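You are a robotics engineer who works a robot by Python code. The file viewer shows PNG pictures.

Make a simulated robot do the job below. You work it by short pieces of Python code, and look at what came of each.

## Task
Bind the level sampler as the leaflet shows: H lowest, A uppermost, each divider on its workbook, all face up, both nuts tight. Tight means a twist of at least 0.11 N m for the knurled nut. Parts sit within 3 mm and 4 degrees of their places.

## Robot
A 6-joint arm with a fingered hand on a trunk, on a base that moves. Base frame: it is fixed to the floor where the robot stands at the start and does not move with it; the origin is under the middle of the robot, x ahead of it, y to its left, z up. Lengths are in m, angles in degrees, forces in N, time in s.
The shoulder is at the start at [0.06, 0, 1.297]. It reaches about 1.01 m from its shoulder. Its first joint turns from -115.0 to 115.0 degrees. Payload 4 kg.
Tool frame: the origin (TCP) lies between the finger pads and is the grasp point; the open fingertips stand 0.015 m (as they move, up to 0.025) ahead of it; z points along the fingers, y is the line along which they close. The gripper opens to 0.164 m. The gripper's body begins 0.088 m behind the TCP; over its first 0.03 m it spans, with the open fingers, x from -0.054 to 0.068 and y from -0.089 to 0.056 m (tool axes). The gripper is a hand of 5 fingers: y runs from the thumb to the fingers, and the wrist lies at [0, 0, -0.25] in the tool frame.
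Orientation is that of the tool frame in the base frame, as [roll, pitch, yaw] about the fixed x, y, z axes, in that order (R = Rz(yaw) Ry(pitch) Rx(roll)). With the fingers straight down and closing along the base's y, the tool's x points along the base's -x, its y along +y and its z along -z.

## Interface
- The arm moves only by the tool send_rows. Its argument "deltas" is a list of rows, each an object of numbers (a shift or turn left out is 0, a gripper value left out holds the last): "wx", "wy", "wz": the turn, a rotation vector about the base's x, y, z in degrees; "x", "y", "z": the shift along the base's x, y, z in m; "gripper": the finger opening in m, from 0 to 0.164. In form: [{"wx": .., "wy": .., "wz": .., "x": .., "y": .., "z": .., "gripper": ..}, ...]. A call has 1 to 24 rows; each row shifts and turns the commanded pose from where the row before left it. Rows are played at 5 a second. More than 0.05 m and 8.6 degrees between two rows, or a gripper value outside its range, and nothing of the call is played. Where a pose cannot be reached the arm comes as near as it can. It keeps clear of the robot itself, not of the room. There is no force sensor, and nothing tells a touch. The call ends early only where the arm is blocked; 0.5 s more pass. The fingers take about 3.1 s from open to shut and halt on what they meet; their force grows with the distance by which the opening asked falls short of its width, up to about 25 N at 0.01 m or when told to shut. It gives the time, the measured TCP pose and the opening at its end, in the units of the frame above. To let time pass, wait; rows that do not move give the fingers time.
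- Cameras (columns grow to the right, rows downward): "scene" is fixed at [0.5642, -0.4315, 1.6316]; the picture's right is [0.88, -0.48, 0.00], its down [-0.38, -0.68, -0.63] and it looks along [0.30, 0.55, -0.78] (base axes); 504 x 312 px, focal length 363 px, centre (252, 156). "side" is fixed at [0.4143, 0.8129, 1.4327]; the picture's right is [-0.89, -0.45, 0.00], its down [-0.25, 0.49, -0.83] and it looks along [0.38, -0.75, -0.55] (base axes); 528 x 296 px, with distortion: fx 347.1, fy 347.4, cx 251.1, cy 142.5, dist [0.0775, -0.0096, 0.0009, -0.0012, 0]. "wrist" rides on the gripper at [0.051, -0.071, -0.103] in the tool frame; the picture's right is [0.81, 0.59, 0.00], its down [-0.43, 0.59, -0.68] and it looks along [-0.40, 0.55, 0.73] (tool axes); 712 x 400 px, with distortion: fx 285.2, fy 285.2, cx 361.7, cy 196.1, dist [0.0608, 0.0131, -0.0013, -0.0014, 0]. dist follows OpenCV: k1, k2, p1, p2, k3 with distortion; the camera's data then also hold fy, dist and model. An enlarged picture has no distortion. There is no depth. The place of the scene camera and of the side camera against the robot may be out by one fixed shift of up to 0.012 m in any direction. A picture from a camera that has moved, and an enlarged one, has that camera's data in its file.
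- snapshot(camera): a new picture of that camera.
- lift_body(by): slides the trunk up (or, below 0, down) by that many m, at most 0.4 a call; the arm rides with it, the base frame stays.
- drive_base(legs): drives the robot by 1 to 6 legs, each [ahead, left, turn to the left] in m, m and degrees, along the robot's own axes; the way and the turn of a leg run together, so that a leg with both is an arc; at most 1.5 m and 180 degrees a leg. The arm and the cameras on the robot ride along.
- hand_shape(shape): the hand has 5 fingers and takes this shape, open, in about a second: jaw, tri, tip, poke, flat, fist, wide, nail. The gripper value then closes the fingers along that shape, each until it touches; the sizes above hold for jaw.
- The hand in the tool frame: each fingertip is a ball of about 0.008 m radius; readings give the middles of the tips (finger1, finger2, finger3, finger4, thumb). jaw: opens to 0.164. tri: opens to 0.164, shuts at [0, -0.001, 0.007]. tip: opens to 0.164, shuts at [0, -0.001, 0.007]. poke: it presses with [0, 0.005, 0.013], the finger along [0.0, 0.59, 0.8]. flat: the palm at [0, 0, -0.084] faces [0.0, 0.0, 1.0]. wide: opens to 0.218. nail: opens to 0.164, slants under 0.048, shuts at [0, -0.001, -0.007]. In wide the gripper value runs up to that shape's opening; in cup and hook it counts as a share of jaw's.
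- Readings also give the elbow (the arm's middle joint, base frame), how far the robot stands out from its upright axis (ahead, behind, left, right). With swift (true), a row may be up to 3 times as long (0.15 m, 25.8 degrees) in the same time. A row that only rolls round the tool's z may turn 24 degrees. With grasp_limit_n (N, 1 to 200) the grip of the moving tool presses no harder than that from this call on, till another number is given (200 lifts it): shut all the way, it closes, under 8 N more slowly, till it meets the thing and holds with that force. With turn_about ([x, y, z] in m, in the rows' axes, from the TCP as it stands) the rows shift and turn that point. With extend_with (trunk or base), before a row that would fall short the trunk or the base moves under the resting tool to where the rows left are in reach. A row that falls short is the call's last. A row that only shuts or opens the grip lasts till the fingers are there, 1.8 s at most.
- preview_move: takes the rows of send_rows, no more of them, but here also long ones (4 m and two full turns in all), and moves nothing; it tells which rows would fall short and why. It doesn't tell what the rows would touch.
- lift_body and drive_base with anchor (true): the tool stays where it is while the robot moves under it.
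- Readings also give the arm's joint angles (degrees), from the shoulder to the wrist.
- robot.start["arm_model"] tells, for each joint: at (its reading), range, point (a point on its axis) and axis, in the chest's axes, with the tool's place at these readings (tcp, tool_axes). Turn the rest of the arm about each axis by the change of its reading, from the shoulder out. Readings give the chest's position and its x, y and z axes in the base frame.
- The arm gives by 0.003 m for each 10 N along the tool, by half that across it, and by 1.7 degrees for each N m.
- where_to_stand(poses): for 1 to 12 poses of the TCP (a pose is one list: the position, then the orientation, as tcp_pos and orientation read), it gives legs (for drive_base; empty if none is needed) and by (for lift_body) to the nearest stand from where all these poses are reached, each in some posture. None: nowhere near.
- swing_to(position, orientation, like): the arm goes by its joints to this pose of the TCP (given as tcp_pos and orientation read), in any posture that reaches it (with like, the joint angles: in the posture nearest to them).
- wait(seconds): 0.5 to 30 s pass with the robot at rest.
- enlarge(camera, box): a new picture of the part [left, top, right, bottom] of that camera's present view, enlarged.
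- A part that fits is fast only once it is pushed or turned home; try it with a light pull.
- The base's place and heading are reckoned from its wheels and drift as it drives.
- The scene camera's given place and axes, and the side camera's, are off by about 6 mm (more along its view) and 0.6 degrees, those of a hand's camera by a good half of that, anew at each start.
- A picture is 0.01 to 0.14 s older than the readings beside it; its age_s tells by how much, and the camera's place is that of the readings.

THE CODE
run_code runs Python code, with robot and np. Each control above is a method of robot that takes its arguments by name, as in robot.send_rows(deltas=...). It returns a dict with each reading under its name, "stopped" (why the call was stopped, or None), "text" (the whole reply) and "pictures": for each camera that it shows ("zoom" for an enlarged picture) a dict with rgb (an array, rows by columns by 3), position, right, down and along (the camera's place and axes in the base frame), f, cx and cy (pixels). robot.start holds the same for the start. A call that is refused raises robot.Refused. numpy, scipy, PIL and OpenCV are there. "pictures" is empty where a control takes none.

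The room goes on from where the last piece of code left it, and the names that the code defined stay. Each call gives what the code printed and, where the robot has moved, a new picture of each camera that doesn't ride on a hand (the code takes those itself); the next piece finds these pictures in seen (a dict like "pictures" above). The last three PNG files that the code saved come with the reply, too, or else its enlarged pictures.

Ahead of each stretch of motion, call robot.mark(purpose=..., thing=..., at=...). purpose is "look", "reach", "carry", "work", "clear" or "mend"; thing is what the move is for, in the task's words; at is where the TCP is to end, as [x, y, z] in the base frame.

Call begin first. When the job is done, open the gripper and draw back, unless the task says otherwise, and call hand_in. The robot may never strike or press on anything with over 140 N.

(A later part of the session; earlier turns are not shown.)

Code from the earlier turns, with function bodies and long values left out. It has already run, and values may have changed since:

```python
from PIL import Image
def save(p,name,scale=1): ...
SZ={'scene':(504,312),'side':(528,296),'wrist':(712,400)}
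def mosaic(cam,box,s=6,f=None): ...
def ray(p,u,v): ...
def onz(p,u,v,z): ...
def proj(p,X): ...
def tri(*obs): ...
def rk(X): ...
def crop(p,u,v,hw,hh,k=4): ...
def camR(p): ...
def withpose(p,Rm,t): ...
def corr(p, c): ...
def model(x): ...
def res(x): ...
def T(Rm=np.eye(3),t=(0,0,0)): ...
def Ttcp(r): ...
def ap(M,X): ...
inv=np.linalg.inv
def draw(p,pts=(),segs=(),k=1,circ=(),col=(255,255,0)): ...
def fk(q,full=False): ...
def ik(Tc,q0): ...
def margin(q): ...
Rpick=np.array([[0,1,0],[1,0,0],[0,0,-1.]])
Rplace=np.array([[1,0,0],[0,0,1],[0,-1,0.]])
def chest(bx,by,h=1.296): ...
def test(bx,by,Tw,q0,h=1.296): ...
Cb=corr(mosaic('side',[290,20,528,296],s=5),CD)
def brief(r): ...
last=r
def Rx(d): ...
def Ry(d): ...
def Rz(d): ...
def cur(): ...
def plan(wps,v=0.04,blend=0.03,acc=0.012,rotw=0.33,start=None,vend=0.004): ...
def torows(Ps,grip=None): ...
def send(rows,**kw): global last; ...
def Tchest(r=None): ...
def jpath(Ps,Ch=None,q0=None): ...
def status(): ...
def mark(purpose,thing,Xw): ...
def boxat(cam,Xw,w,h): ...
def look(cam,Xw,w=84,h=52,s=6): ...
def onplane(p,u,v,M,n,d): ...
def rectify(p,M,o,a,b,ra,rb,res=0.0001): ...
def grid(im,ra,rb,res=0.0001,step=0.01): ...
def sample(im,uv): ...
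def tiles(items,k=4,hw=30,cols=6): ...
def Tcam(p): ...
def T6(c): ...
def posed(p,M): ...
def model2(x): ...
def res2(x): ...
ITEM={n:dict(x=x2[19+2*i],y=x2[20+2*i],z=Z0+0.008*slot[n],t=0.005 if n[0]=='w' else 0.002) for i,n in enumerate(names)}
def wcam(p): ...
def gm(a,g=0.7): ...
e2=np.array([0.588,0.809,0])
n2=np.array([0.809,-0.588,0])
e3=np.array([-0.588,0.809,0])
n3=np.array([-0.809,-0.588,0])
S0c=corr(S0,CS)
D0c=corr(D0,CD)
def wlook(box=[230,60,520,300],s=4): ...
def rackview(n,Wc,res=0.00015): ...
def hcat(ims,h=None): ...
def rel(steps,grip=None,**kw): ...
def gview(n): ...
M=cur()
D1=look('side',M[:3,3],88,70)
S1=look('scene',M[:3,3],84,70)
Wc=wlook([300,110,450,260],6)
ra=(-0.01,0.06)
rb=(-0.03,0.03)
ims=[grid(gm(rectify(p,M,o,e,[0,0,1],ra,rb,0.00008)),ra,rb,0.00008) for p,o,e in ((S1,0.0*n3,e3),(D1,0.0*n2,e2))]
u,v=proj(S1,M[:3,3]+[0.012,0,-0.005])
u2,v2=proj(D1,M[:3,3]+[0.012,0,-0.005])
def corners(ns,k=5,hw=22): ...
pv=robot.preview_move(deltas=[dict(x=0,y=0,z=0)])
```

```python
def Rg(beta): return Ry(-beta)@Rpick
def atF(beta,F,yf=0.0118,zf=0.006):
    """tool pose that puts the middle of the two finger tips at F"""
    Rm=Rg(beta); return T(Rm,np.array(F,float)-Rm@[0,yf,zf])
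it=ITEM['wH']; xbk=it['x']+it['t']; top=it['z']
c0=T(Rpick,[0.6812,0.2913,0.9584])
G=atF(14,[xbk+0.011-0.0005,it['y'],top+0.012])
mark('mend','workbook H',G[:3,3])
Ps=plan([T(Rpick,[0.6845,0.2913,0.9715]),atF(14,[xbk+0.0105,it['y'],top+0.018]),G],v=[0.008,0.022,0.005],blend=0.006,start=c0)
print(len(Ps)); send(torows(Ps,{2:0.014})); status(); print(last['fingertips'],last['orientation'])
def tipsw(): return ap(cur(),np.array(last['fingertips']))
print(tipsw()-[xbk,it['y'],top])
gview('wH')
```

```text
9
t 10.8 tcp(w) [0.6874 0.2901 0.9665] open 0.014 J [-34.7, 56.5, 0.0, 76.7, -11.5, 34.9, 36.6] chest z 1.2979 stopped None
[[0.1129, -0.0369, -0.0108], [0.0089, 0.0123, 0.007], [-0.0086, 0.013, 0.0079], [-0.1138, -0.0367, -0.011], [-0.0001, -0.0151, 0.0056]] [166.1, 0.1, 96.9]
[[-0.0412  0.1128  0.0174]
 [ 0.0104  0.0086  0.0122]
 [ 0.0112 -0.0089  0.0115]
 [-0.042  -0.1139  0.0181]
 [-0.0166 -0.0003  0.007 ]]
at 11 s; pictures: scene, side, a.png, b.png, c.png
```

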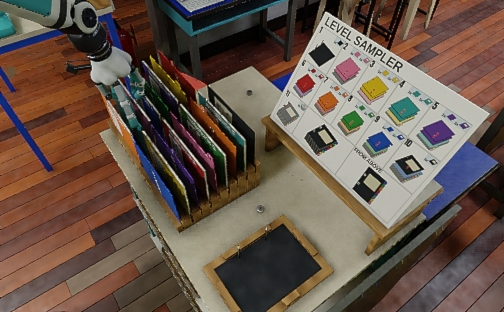

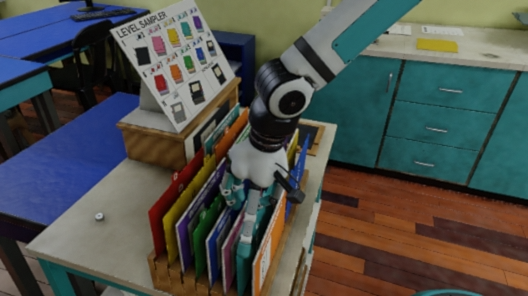

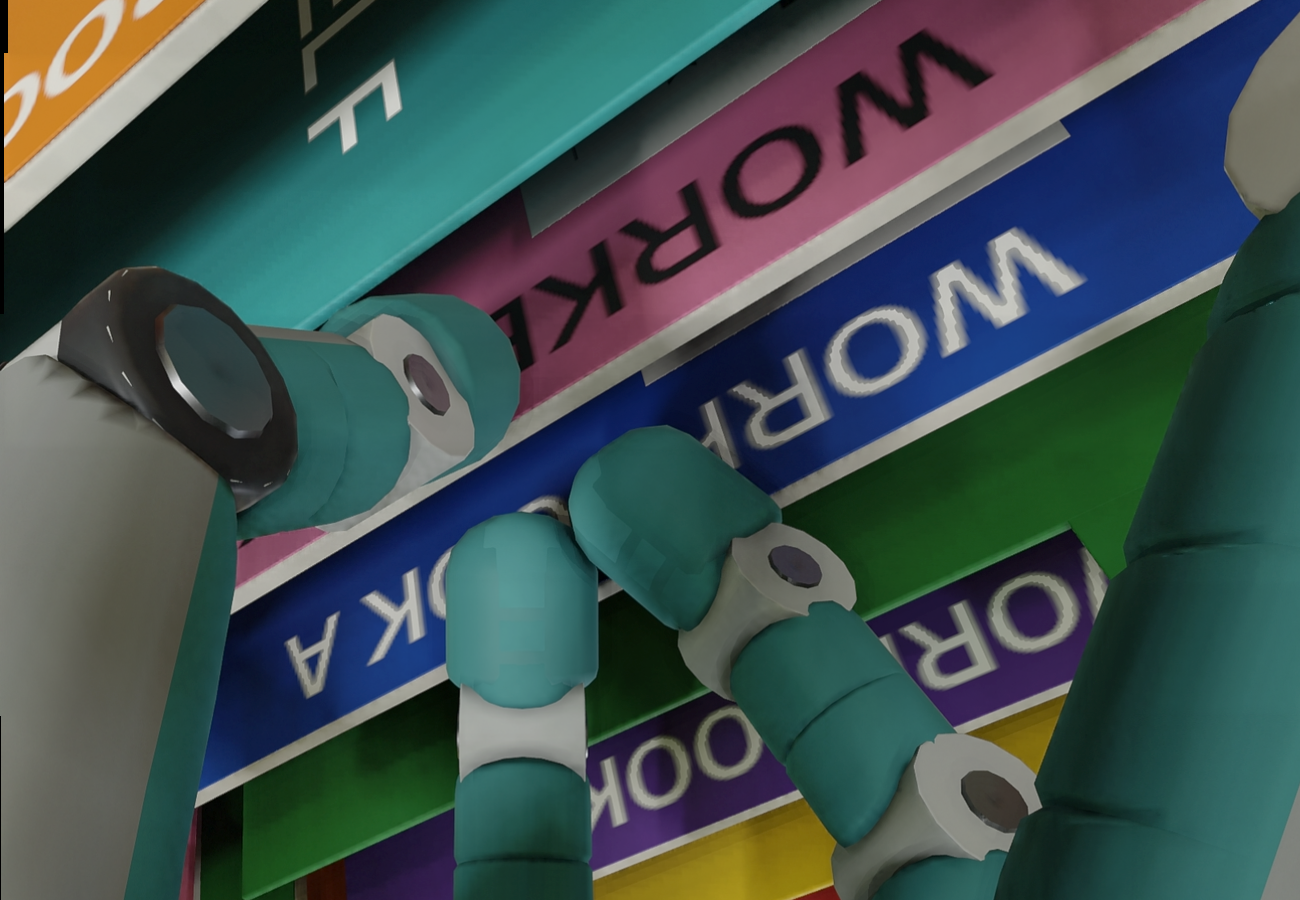

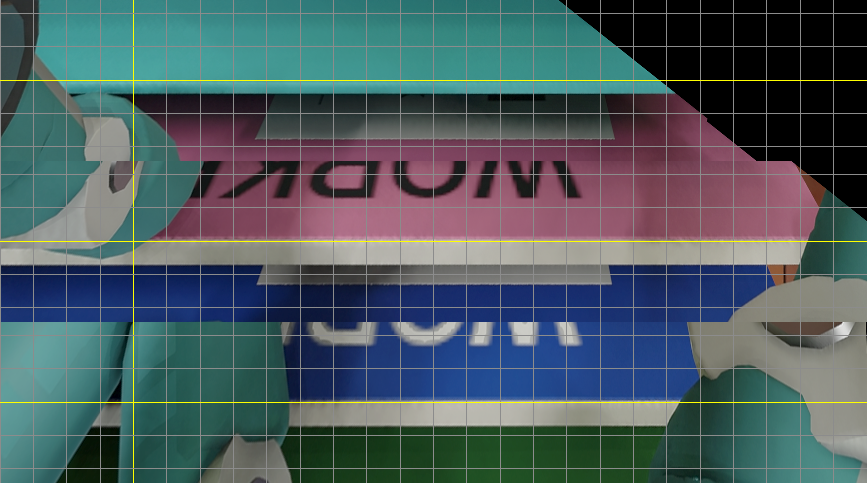

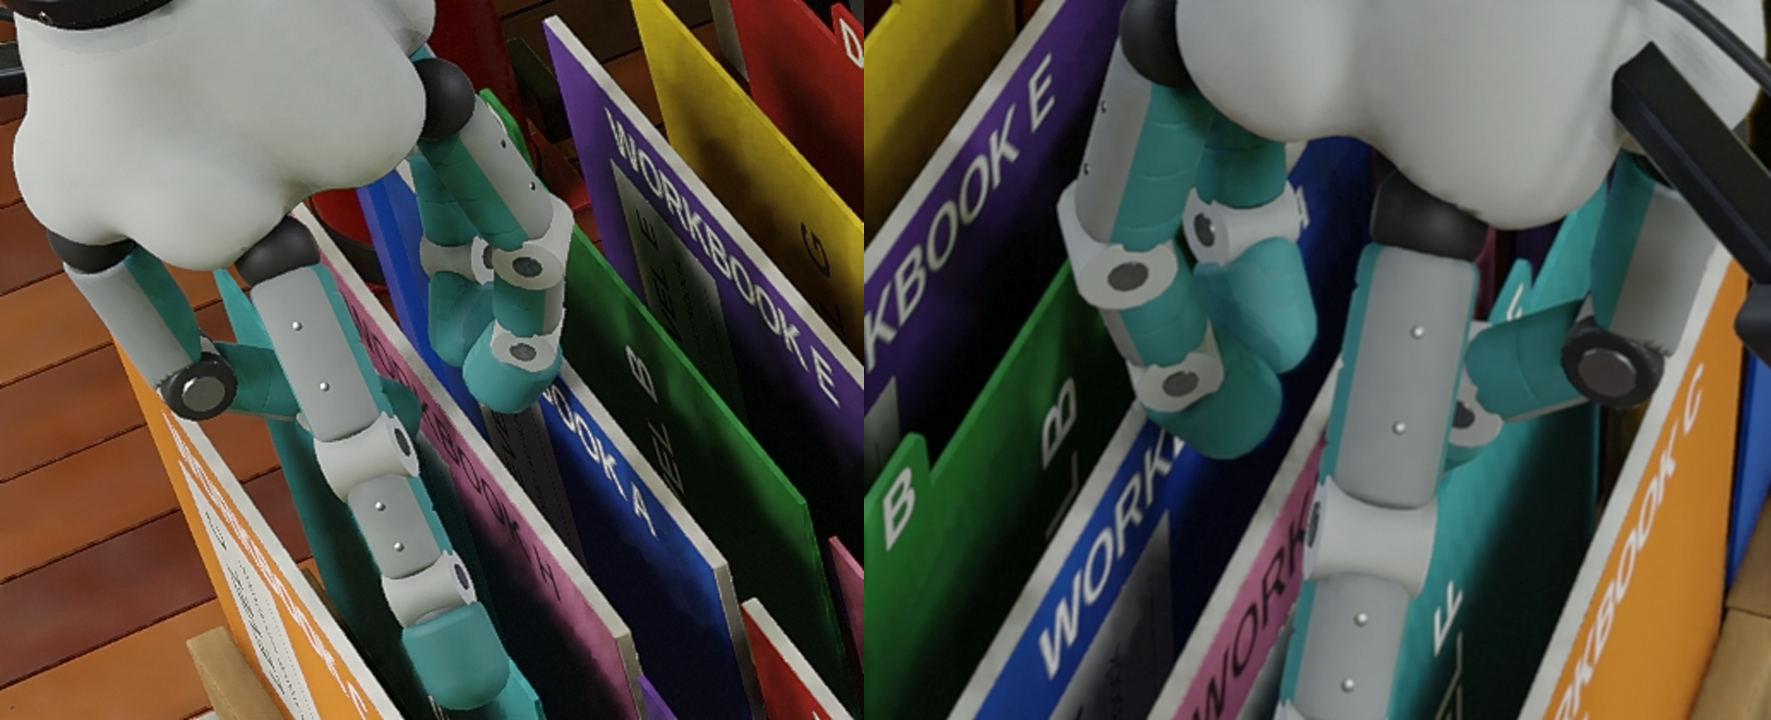

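```python
mark('reach','workbook H',cur()[:3,3]+[-0.0048,0,-0.0112])
z0=cur()[:3,3].copy()
rel([[-0.0008,0,-0.0038],[-0.0017,0,-0.003],[-0.0017,0,-0.0025],[-0.0006,0,-0.002]]); status(); print(cur()[:3,3]-z0,last['orientation'])
print(tipsw()-[xbk,it['y'],top])
gview('wH')
```

```text
t 11.9 tcp(w) [0.6833 0.2891 0.9561] open 0.014 J [-34.9, 57.2, 0.0, 77.2, -11.9, 33.7, 37.3] chest z 1.2979 stopped None
[-0.0041 -0.001  -0.0104] [166.1, 0.2, 96.9]
[[-0.0452  0.1118  0.0068]
 [ 0.0063  0.0076  0.0017]
 [ 0.0072 -0.0099  0.0011]
 [-0.0461 -0.1149  0.0079]
 [-0.0206 -0.0013 -0.0034]]
at 12 s; pictures: scene, side, a.png, b.png, c.png
```

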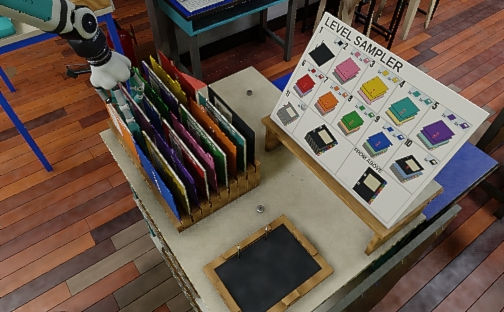

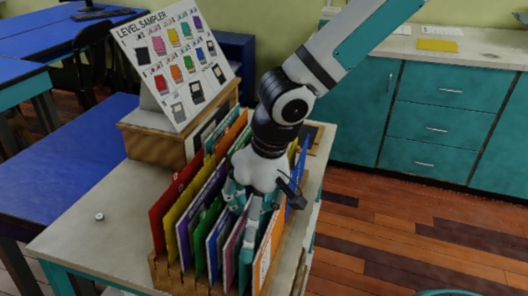

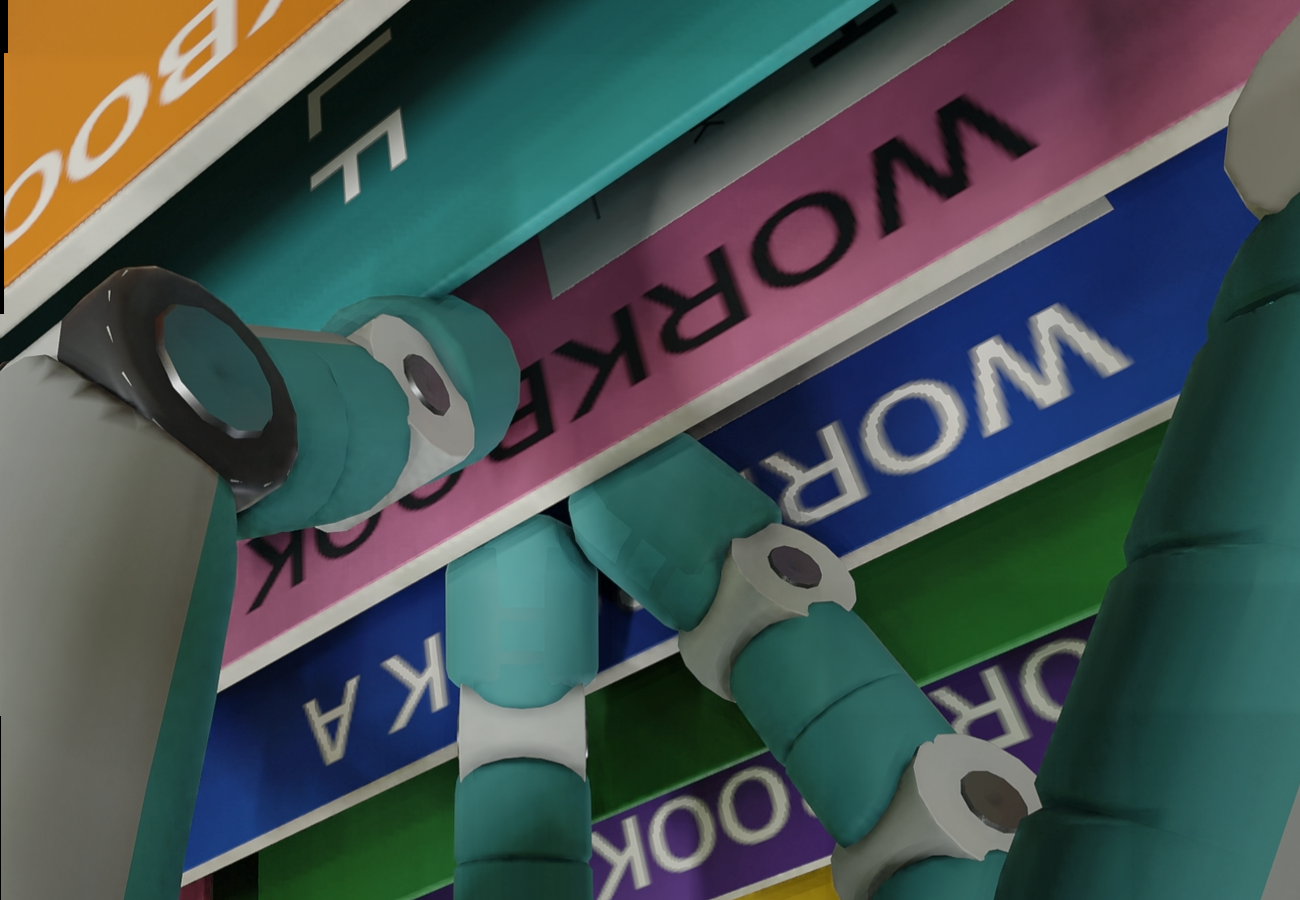

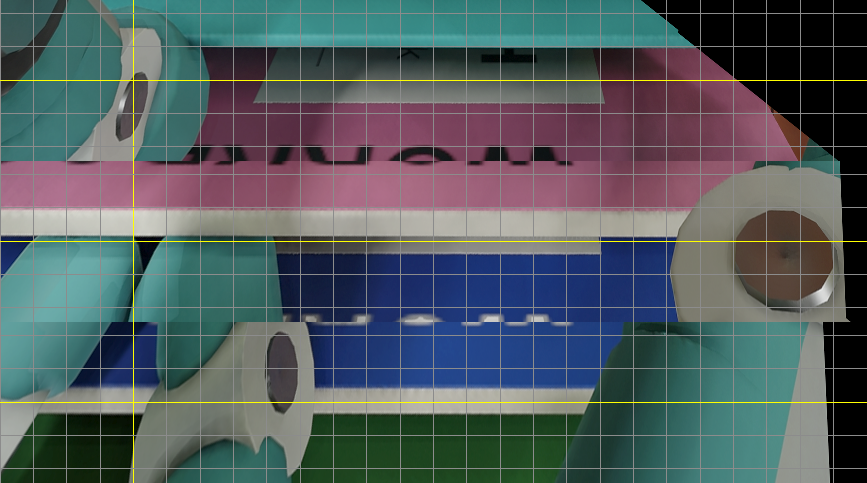

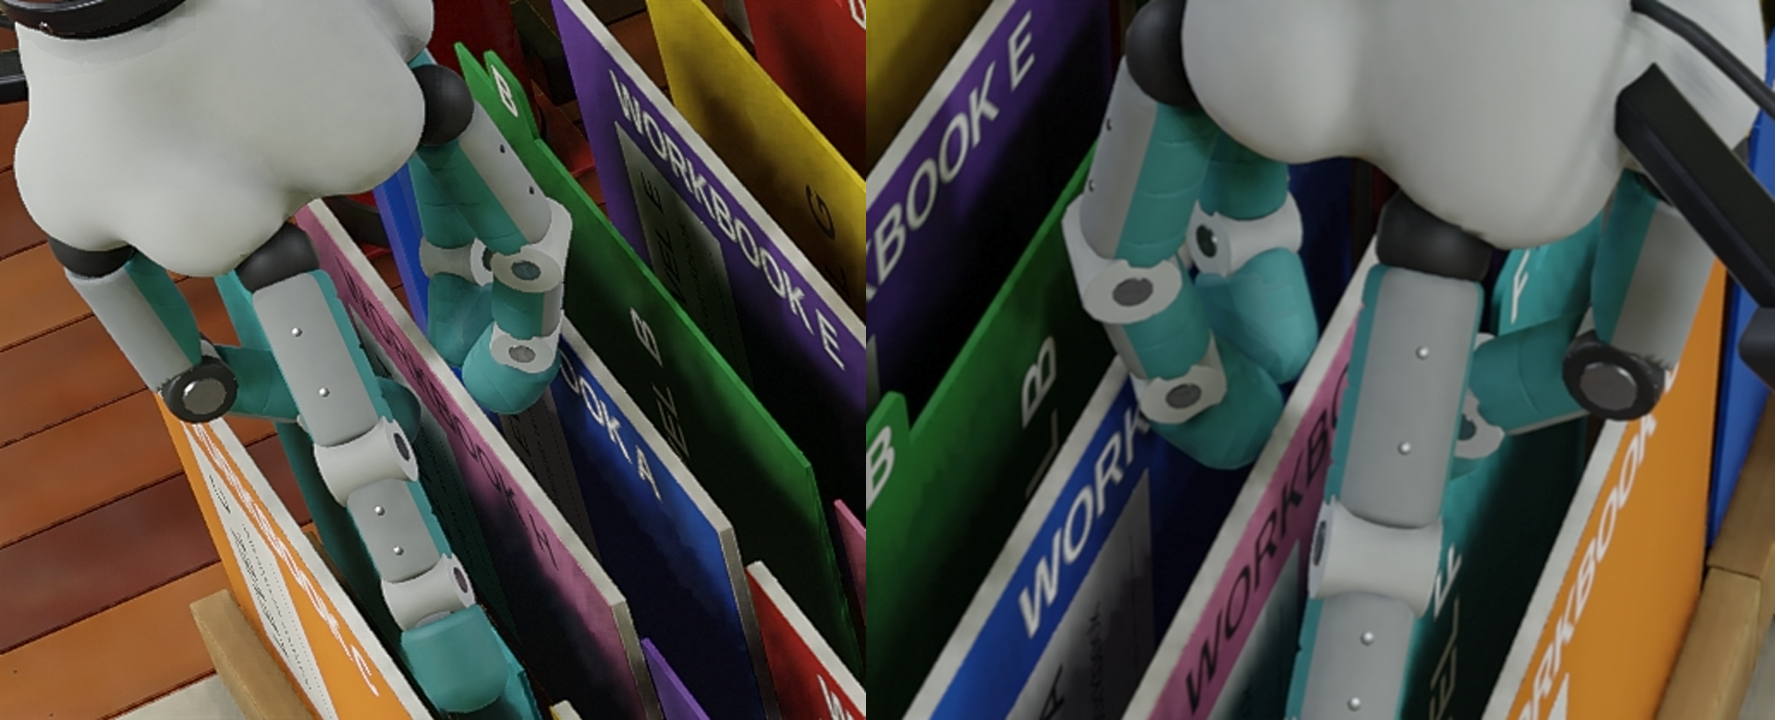

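```python
mark('reach','workbook H',cur()[:3,3]+[0,0,-0.0015])
z0=cur()[:3,3].copy()
rel([[-0.0004,0,-0.0016],[0,0,0],[0,0,0]],{1:0.0}); status(); print(cur()[:3,3]-z0,last['orientation'],last['fingertips'])
print(tipsw()-[xbk,it['y'],top])
gview('wH')
```

```text
t 14.1 tcp(w) [0.6828 0.2894 0.9522] open 0.0035 J [-34.9, 57.3, 0.0, 77.4, -11.9, 33.5, 37.3] chest z 1.2978 stopped None
[-0.0005  0.0003 -0.0039] [166.1, 0.1, 96.9] [[0.0953, -0.0312, 0.0028], [0.0057, 0.0069, 0.0066], [-0.0055, 0.0077, 0.006], [-0.0963, -0.0308, 0.0037], [0.0004, -0.0078, 0.0048]]
[[-0.037   0.0944 -0.0087]
 [ 0.0005  0.0047 -0.003 ]
 [ 0.0011 -0.0065 -0.0022]
 [-0.0372 -0.0972 -0.0091]
 [-0.0142 -0.0006 -0.0048]]
at 14 s; pictures: scene, side, a.png, b.png, c.png
```

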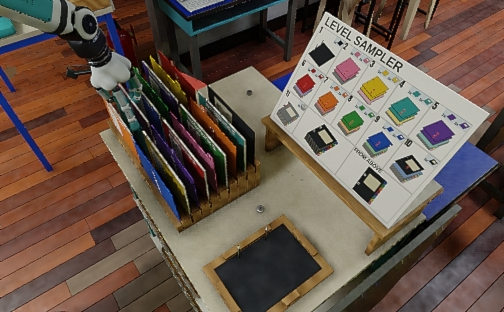

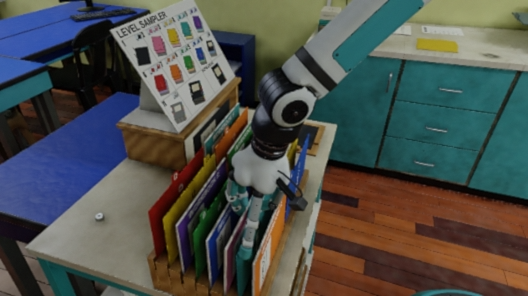

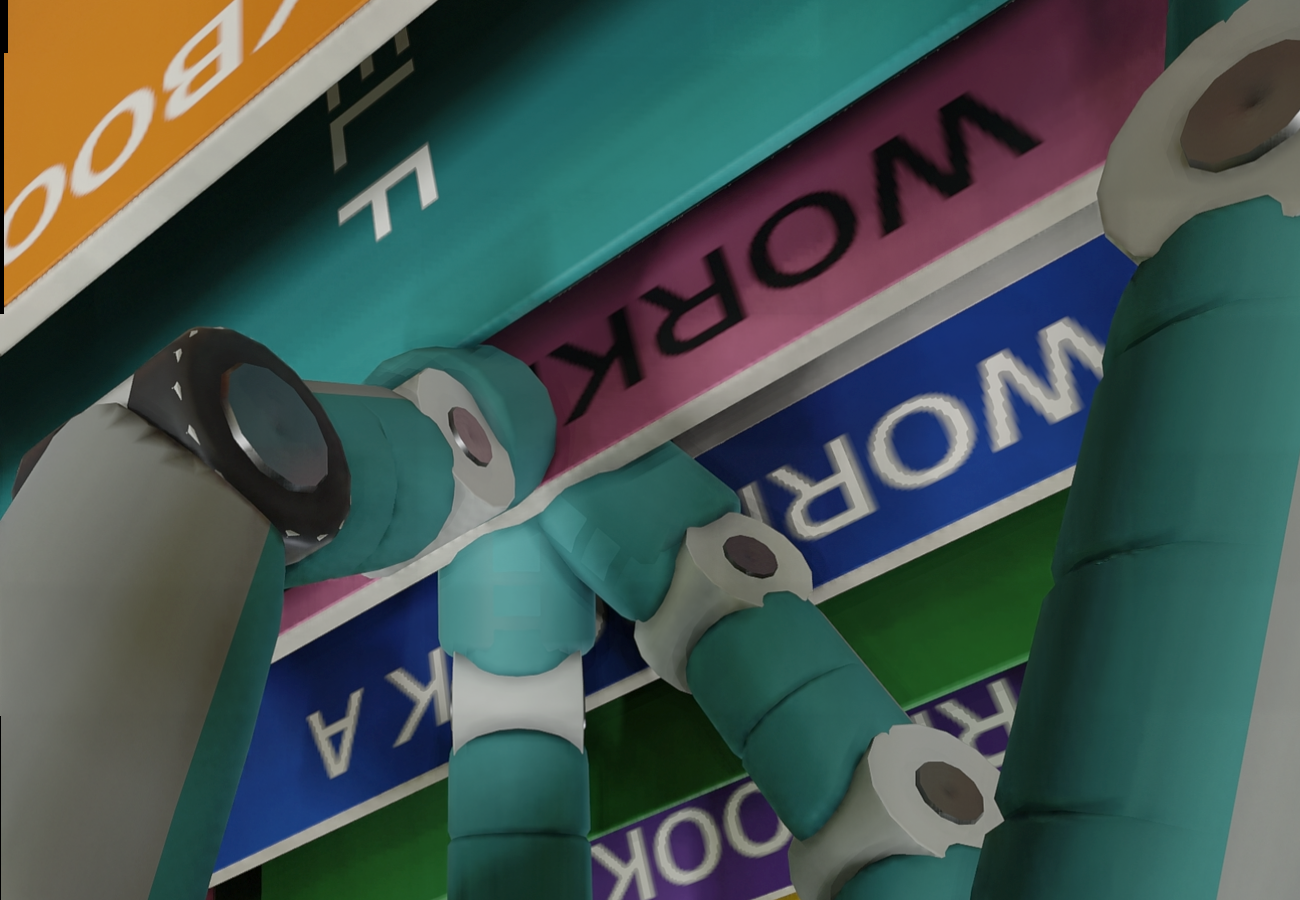

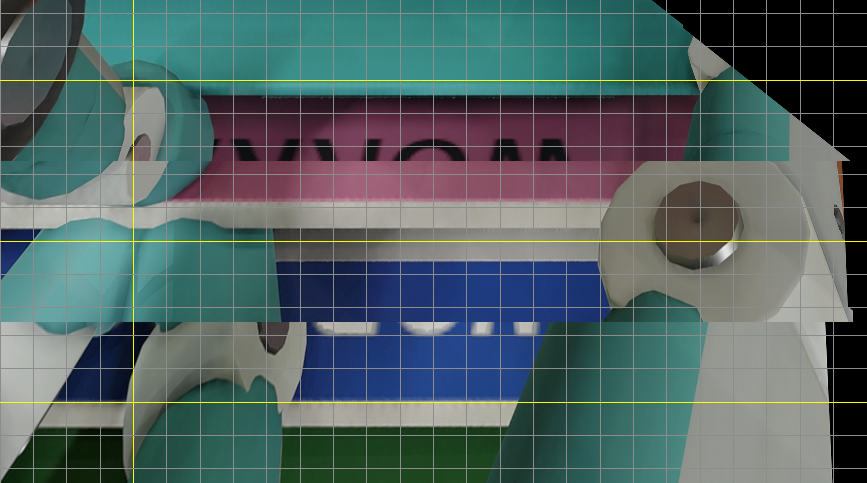

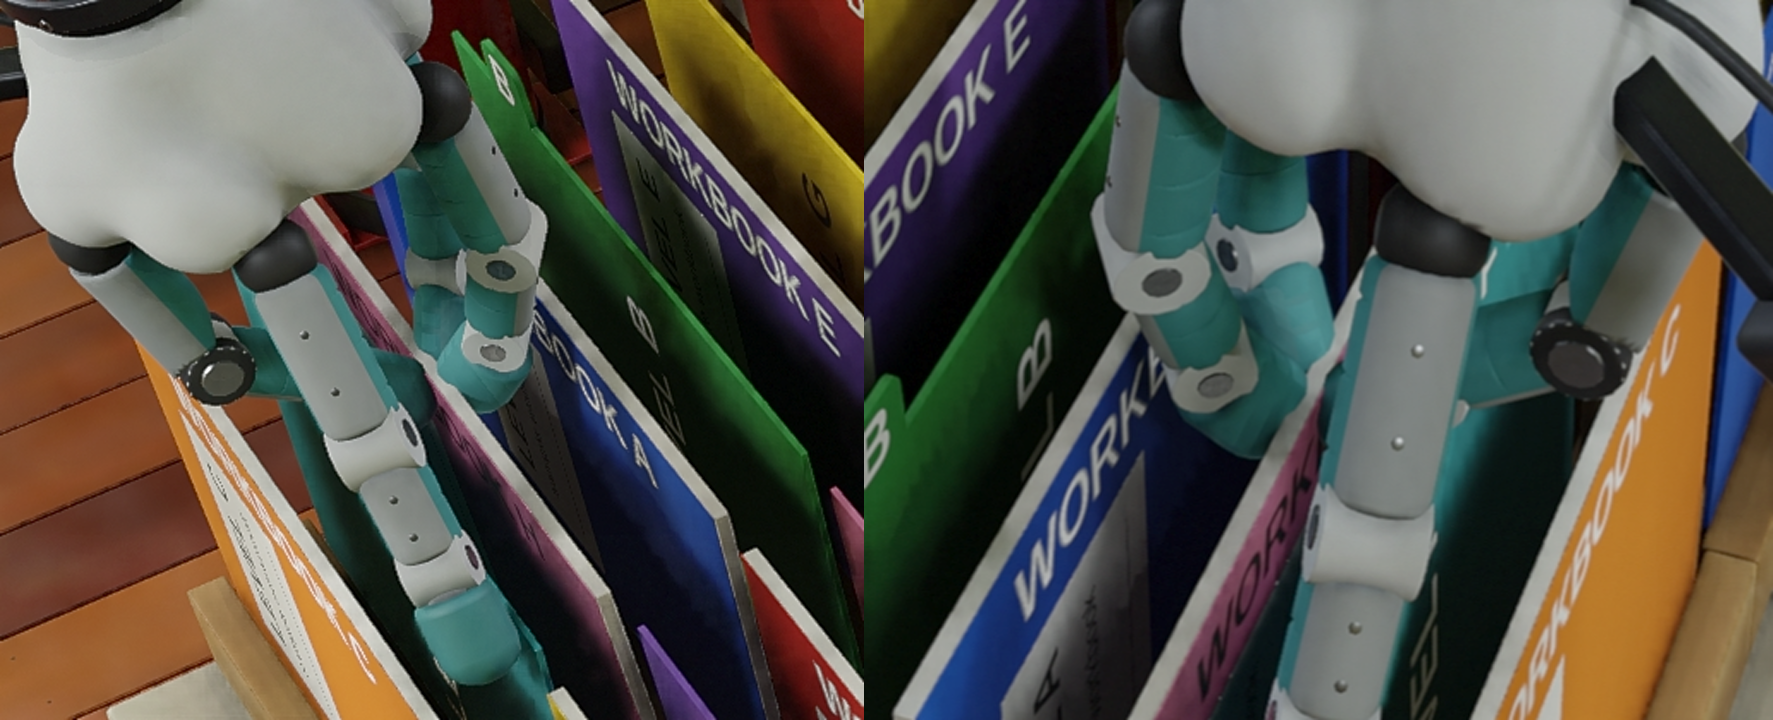

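```python
def atP(beta,P,yp=-0.0003,zp=0.0055):
    Rm=Rg(beta); return T(Rm,np.array(P,float)-Rm@[0,yp,zp])
y=cur()[1,3]; c0=cur(); c0[2,3]+=0.0012
wp=[atP(13,[xbk-0.005,y,top+0.001]),atP(7,[xbk-0.005,y,top+0.012]),atP(0,[xbk-0.006,y,top+0.0248]),atP(0,[xbk-0.013,y,top+0.0248])]
mark('carry','workbook H',wp[-1][:3,3])
Ps=plan(wp,v=[0.004,0.014,0.014,0.004],blend=0.004,start=c0); print(len(Ps))
send(torows(Ps)); status(); print(last['orientation'],last['fingertips'])
Dv=look('side',[0.685,0.37,0.90],110,150); Image.fromarray(gm(Dv['rgb'],0.8)).save('a.png')
ra=(0.63,0.75); rb=(-1.0,-0.79)
Image.fromarray(grid(gm(rectify(Dv,np.eye(4),[0,it['y']+0.105,0],[1,0,0],[0,0,-1],ra,rb,0.0002),0.6),ra,rb,0.0002)).save('b.png')
Image.fromarray(gm(wlook([230,0,620,300])['rgb'],0.8)[200:1100,:1300]).save('c.png')
```

```text
11
t 17.4 tcp(w) [0.6778 0.2885 0.981 ] open 0.0037 J [-32.8, 61.1, 0.0, 63.9, -0.1, 54.6, 25.8] chest z 1.2979 stopped None
[179.7, 0.0, 97.0] [[0.0911, -0.0303, 0.0044], [0.0052, 0.0066, 0.0064], [-0.0056, 0.0062, 0.0064], [-0.1003, -0.033, 0.0003], [0.0002, -0.0074, 0.0048]]
at 17 s; pictures: scene, side, a.png, b.png, c.png
```

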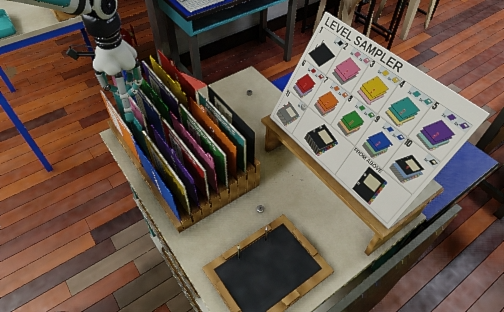

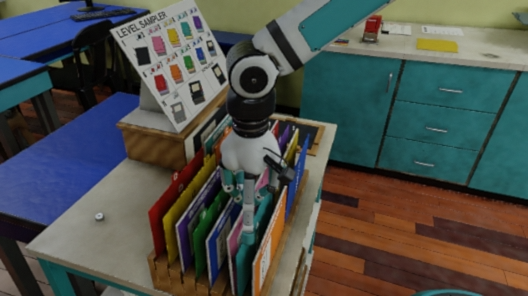

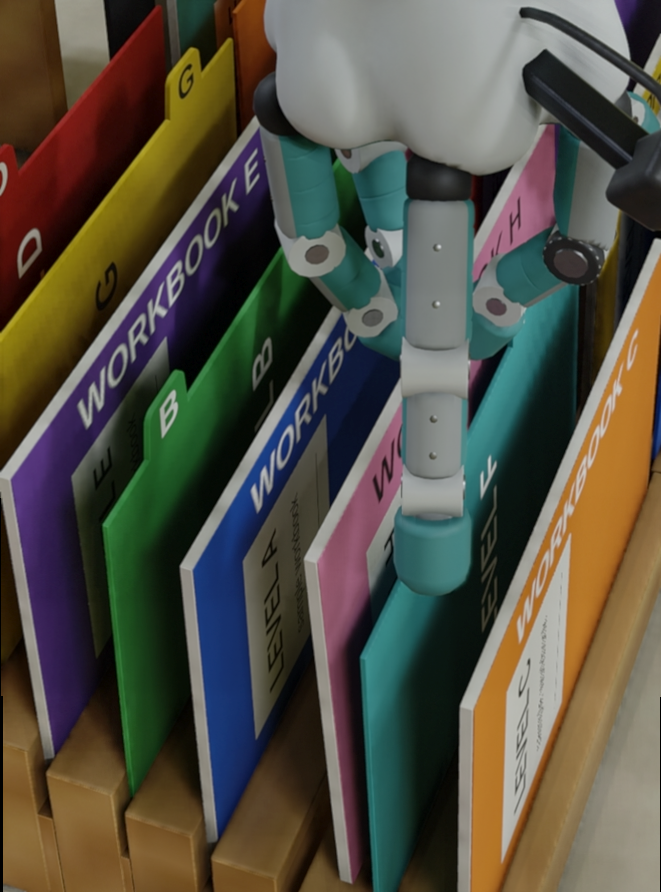

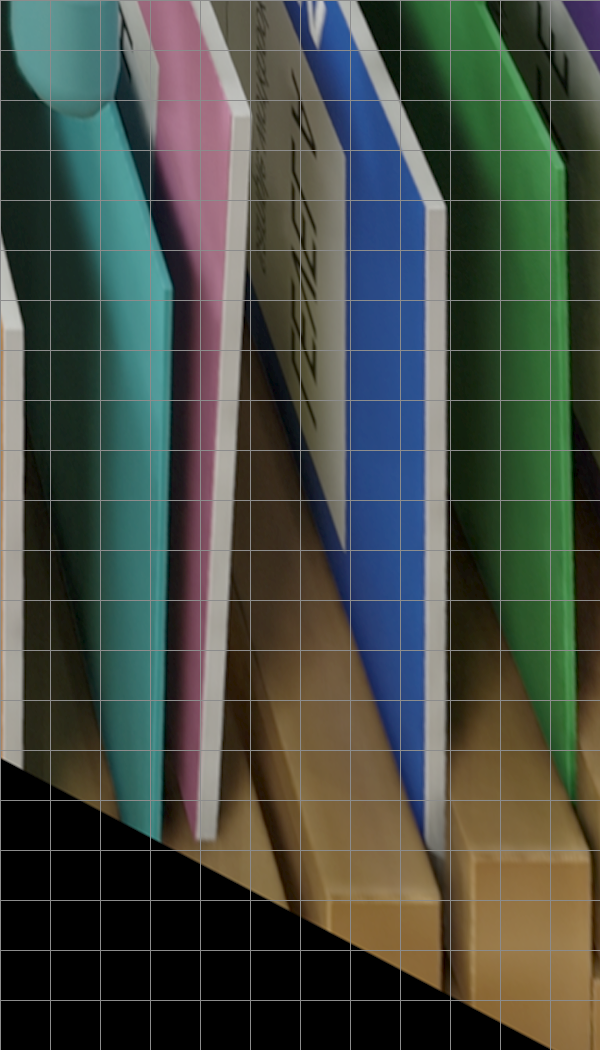

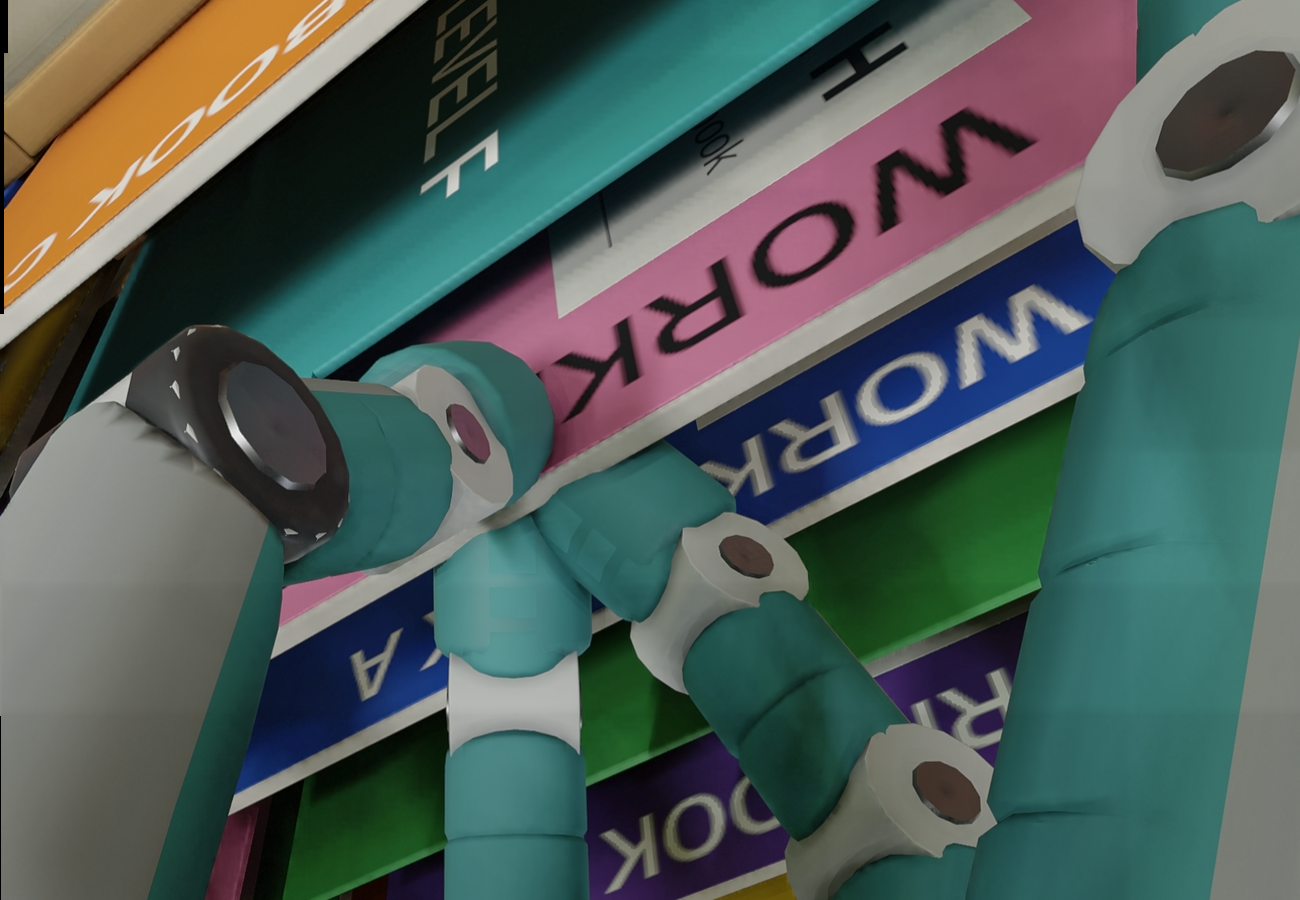

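```python
mark('reach','workbook H',cur()[:3,3]+[-0.002,0.002,-0.0185])
rel([[0,0,-0.0025],[0,0,-0.0022],[0,0,0],[0,0,0],[-0.0007,0.0005,-0.004],[-0.0007,0.0008,-0.005],[-0.0004,0.0005,-0.0045],[0,0,0],[0,0,0]],{2:0.015,7:0.0}); status(); print(last['orientation'],last['fingertips'])
Dv=look('side',[0.685,0.37,0.90],110,150); Image.fromarray(gm(Dv['rgb'],0.8)).save('a.png')
ra=(0.63,0.75); rb=(-1.0,-0.79)
Image.fromarray(grid(gm(rectify(Dv,np.eye(4),[0,it['y']+0.105,0],[1,0,0],[0,0,-1],ra,rb,0.0002),0.6),ra,rb,0.0002)).save('b.png')
Image.fromarray(gm(wlook([230,0,620,300])['rgb'],0.8)[200:1100,:1300]).save('c.png')
```

```text
t 21.2 tcp(w) [0.6756 0.2915 0.9623] open 0.003 J [-33.0, 62.8, 0.0, 63.7, -0.1, 53.1, 26.1] chest z 1.2978 stopped None
[179.7, 0.0, 97.0] [[0.1006, -0.0333, -0.0009], [0.0064, 0.0072, 0.0064], [-0.0058, 0.0071, 0.0061], [-0.1057, -0.0346, -0.0037], [-0.0004, -0.0075, 0.0057]]
at 21 s; pictures: scene, side, a.png, b.png, c.png
```

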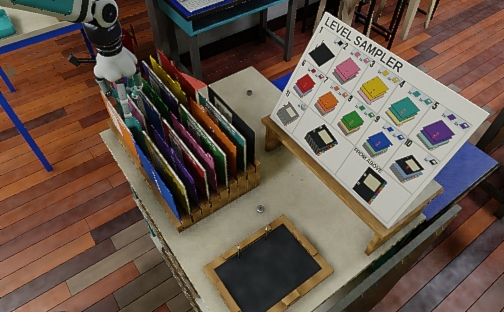

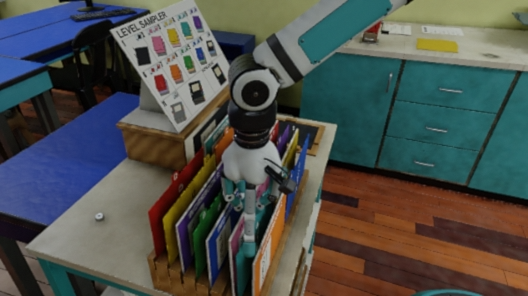

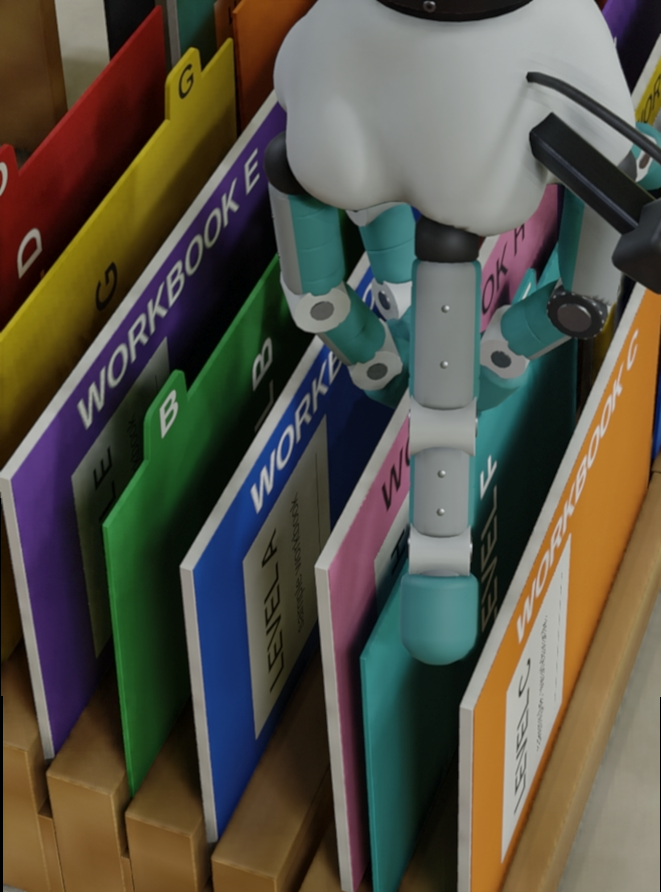

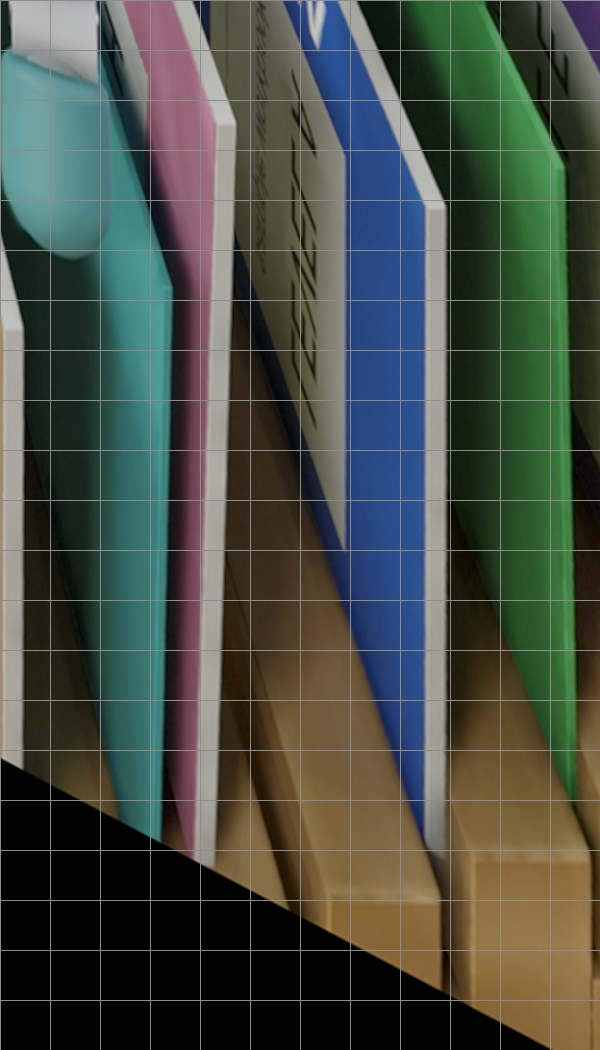

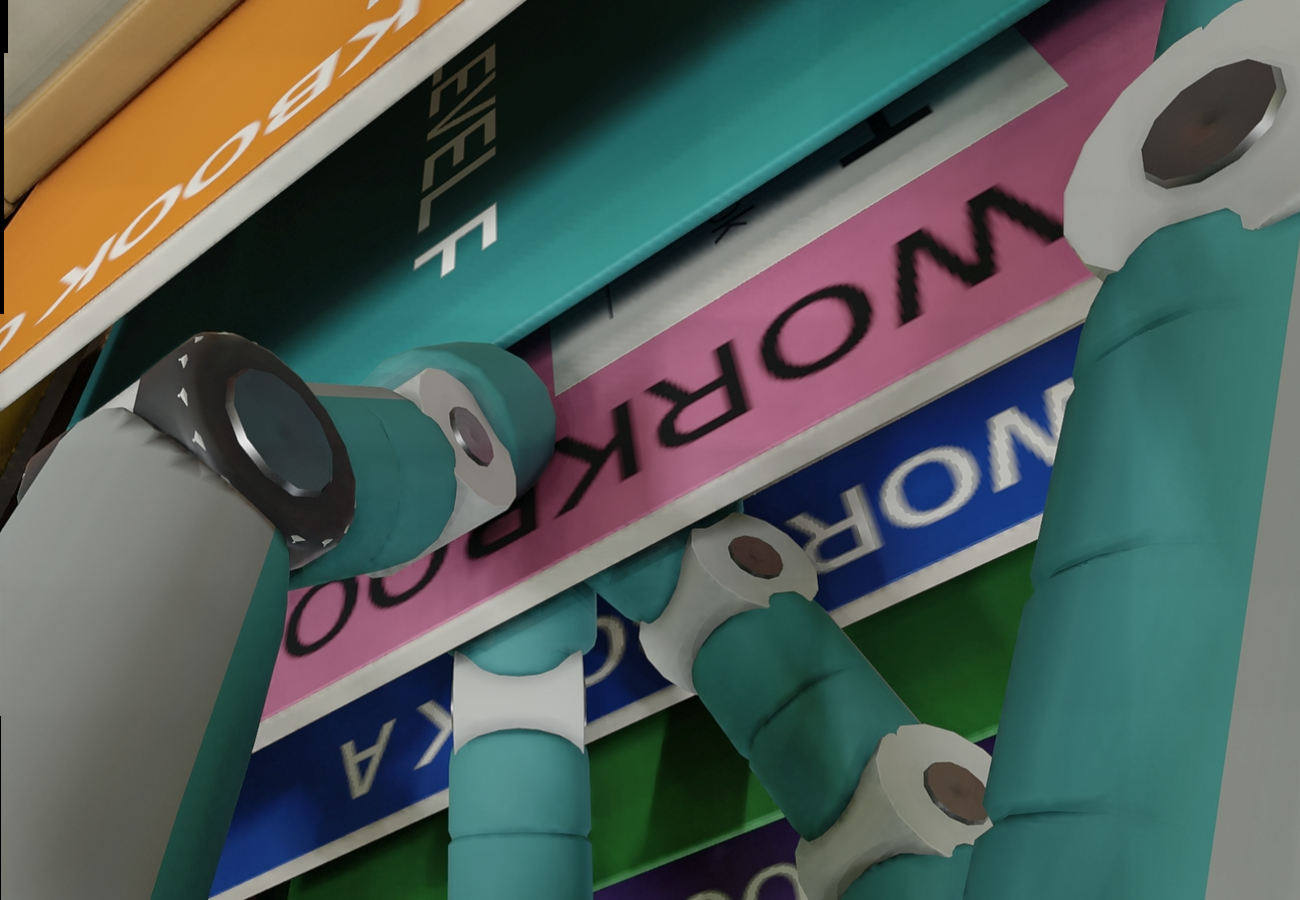

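```python
def chestH(bx,by,hd,h): return T(Rz(hd),[bx,by,h])
for hd in (-7.15,-55):
  for bx,by in [(0.1,-0.75),(0.15,-0.75),(0.21,-0.76),(0.3,-0.77)]:
    s=''
    for h in (1.296,1.1,0.9,0.8,0.7):
        o=[]
        for up in (0,6):
            Tw=T(Rx(up)@Rplace,[0.743,-0.318,0.868]); q,e=ik(inv(chestH(bx,by,hd,h))@Tw,np.array([-25-(-7-hd),80,70,105,75,20.])); o.append(q[4] if e<1e-3 else np.nan)
        s+=' | h%.1f J6 %.0f/%.0f J2 %.0f J4 %.0f'%(h,o[0],o[1],q[1],q[2])
    print(hd,bx,by,s)
print('base rim height', [ (z,onz(Cb,780,1325,z)) for z in (0.2,0.3,0.4)])
```

```text
-7.15 0.1 -0.75  | h1.3 J6 78/nan J2 120 J4 12 | h1.1 J6 80/85 J2 76 J4 69 | h0.9 J6 77/81 J2 51 J4 83 | h0.8 J6 75/79 J2 41 J4 84 | h0.7 J6 73/76 J2 34 J4 80
-7.15 0.15 -0.75  | h1.3 J6 81/86 J2 104 J4 46 | h1.1 J6 81/86 J2 71 J4 82 | h0.9 J6 77/82 J2 45 J4 95 | h0.8 J6 74/79 J2 35 J4 95 | h0.7 J6 72/76 J2 27 J4 91
-7.15 0.21 -0.76  | h1.3 J6 83/88 J2 98 J4 63 | h1.1 J6 82/88 J2 66 J4 93 | h0.9 J6 76/82 J2 39 J4 106 | h0.8 J6 73/78 J2 28 J4 106 | h0.7 J6 70/74 J2 19 J4 103
-7.15 0.3 -0.77  | h1.3 J6 87/92 J2 93 J4 80 | h1.1 J6 84/91 J2 62 J4 108 | h0.9 J6 76/82 J2 31 J4 121 | h0.8 J6 70/77 J2 18 J4 121 | h0.7 J6 66/71 J2 8 J4 117
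-55 0.1 -0.75  | h1.3 J6 nan/nan J2 118 J4 12 | h1.1 J6 76/81 J2 81 J4 57 | h0.9 J6 74/78 J2 56 J4 73 | h0.8 J6 72/75 J2 47 J4 73 | h0.7 J6 70/73 J2 41 J4 69
-55 0.15 -0.75  | h1.3 J6 77/79 J2 115 J4 22 | h1.1 J6 78/83 J2 75 J4 72 | h0.9 J6 74/79 J2 49 J4 86 | h0.8 J6 71/76 J2 40 J4 86 | h0.7 J6 69/73 J2 33 J4 82
-55 0.21 -0.76  | h1.3 J6 79/84 J2 102 J4 51 | h1.1 J6 79/85 J2 69 J4 85 | h0.9 J6 73/79 J2 43 J4 98 | h0.8 J6 70/75 J2 33 J4 98 | h0.7 J6 67/71 J2 25 J4 94
-55 0.3 -0.77  | h1.3 J6 83/89 J2 95 J4 71 | h1.1 J6 81/88 J2 64 J4 100 | h0.9 J6 73/79 J2 35 J4 113 | h0.8 J6 68/74 J2 23 J4 113 | h0.7 J6 63/68 J2 14 J4 110
base rim height [(0.2, array([ 0.0647, -0.291 ,  0.2   ])), (0.3, array([ 0.1015, -0.2063,  0.3   ])), (0.4, array([ 0.1383, -0.1215,  0.4   ]))]
at 21 s; pictures: none, as the robot has not moved
```

```python
c=cur(); G=T(Rpick,[0.63,0.29,1.135])
mark('carry','workbook H',G[:3,3])
Ps=plan([T(Rpick,c[:3,3]+[0,0,0.15]),G],v=[0.03,0.03],blend=0.02); print(len(Ps),jpath(Ps)[1:])
send(torows(Ps)); status(); print(last['orientation'],last['fingertips'])
Sv=look('scene',G[:3,3]+[0,0,-0.06],130,130); Dv=look('side',G[:3,3]+[0,0,-0.06],130,170)
Image.fromarray(gm(Sv['rgb'],0.8)).save('a.png'); Image.fromarray(gm(Dv['rgb'],0.8)).save('b.png')
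Wv=wlook([300,0,620,260],5); Image.fromarray(gm(Wv['rgb'],0.8)).save('c.png')
```

```text
10 (np.float64(1.2823251335775916e-06), np.float64(15.76434436313221), np.float64(4.864771924206451))
t 23.4 tcp(w) [0.6294 0.2902 1.1352] open 0.003 J [-34.6, 41.7, 0.0, 75.2, 0.1, 63.3, 27.5] chest z 1.2978 stopped None
[-179.7, 0.1, 97.0] [[0.0974, -0.031, 0.0021], [0.0064, 0.0072, 0.0064], [-0.0058, 0.0071, 0.0061], [-0.1005, -0.0329, 0.0005], [-0.0004, -0.0075, 0.0057]]
at 23 s; pictures: scene, side, a.png, b.png, c.png
```

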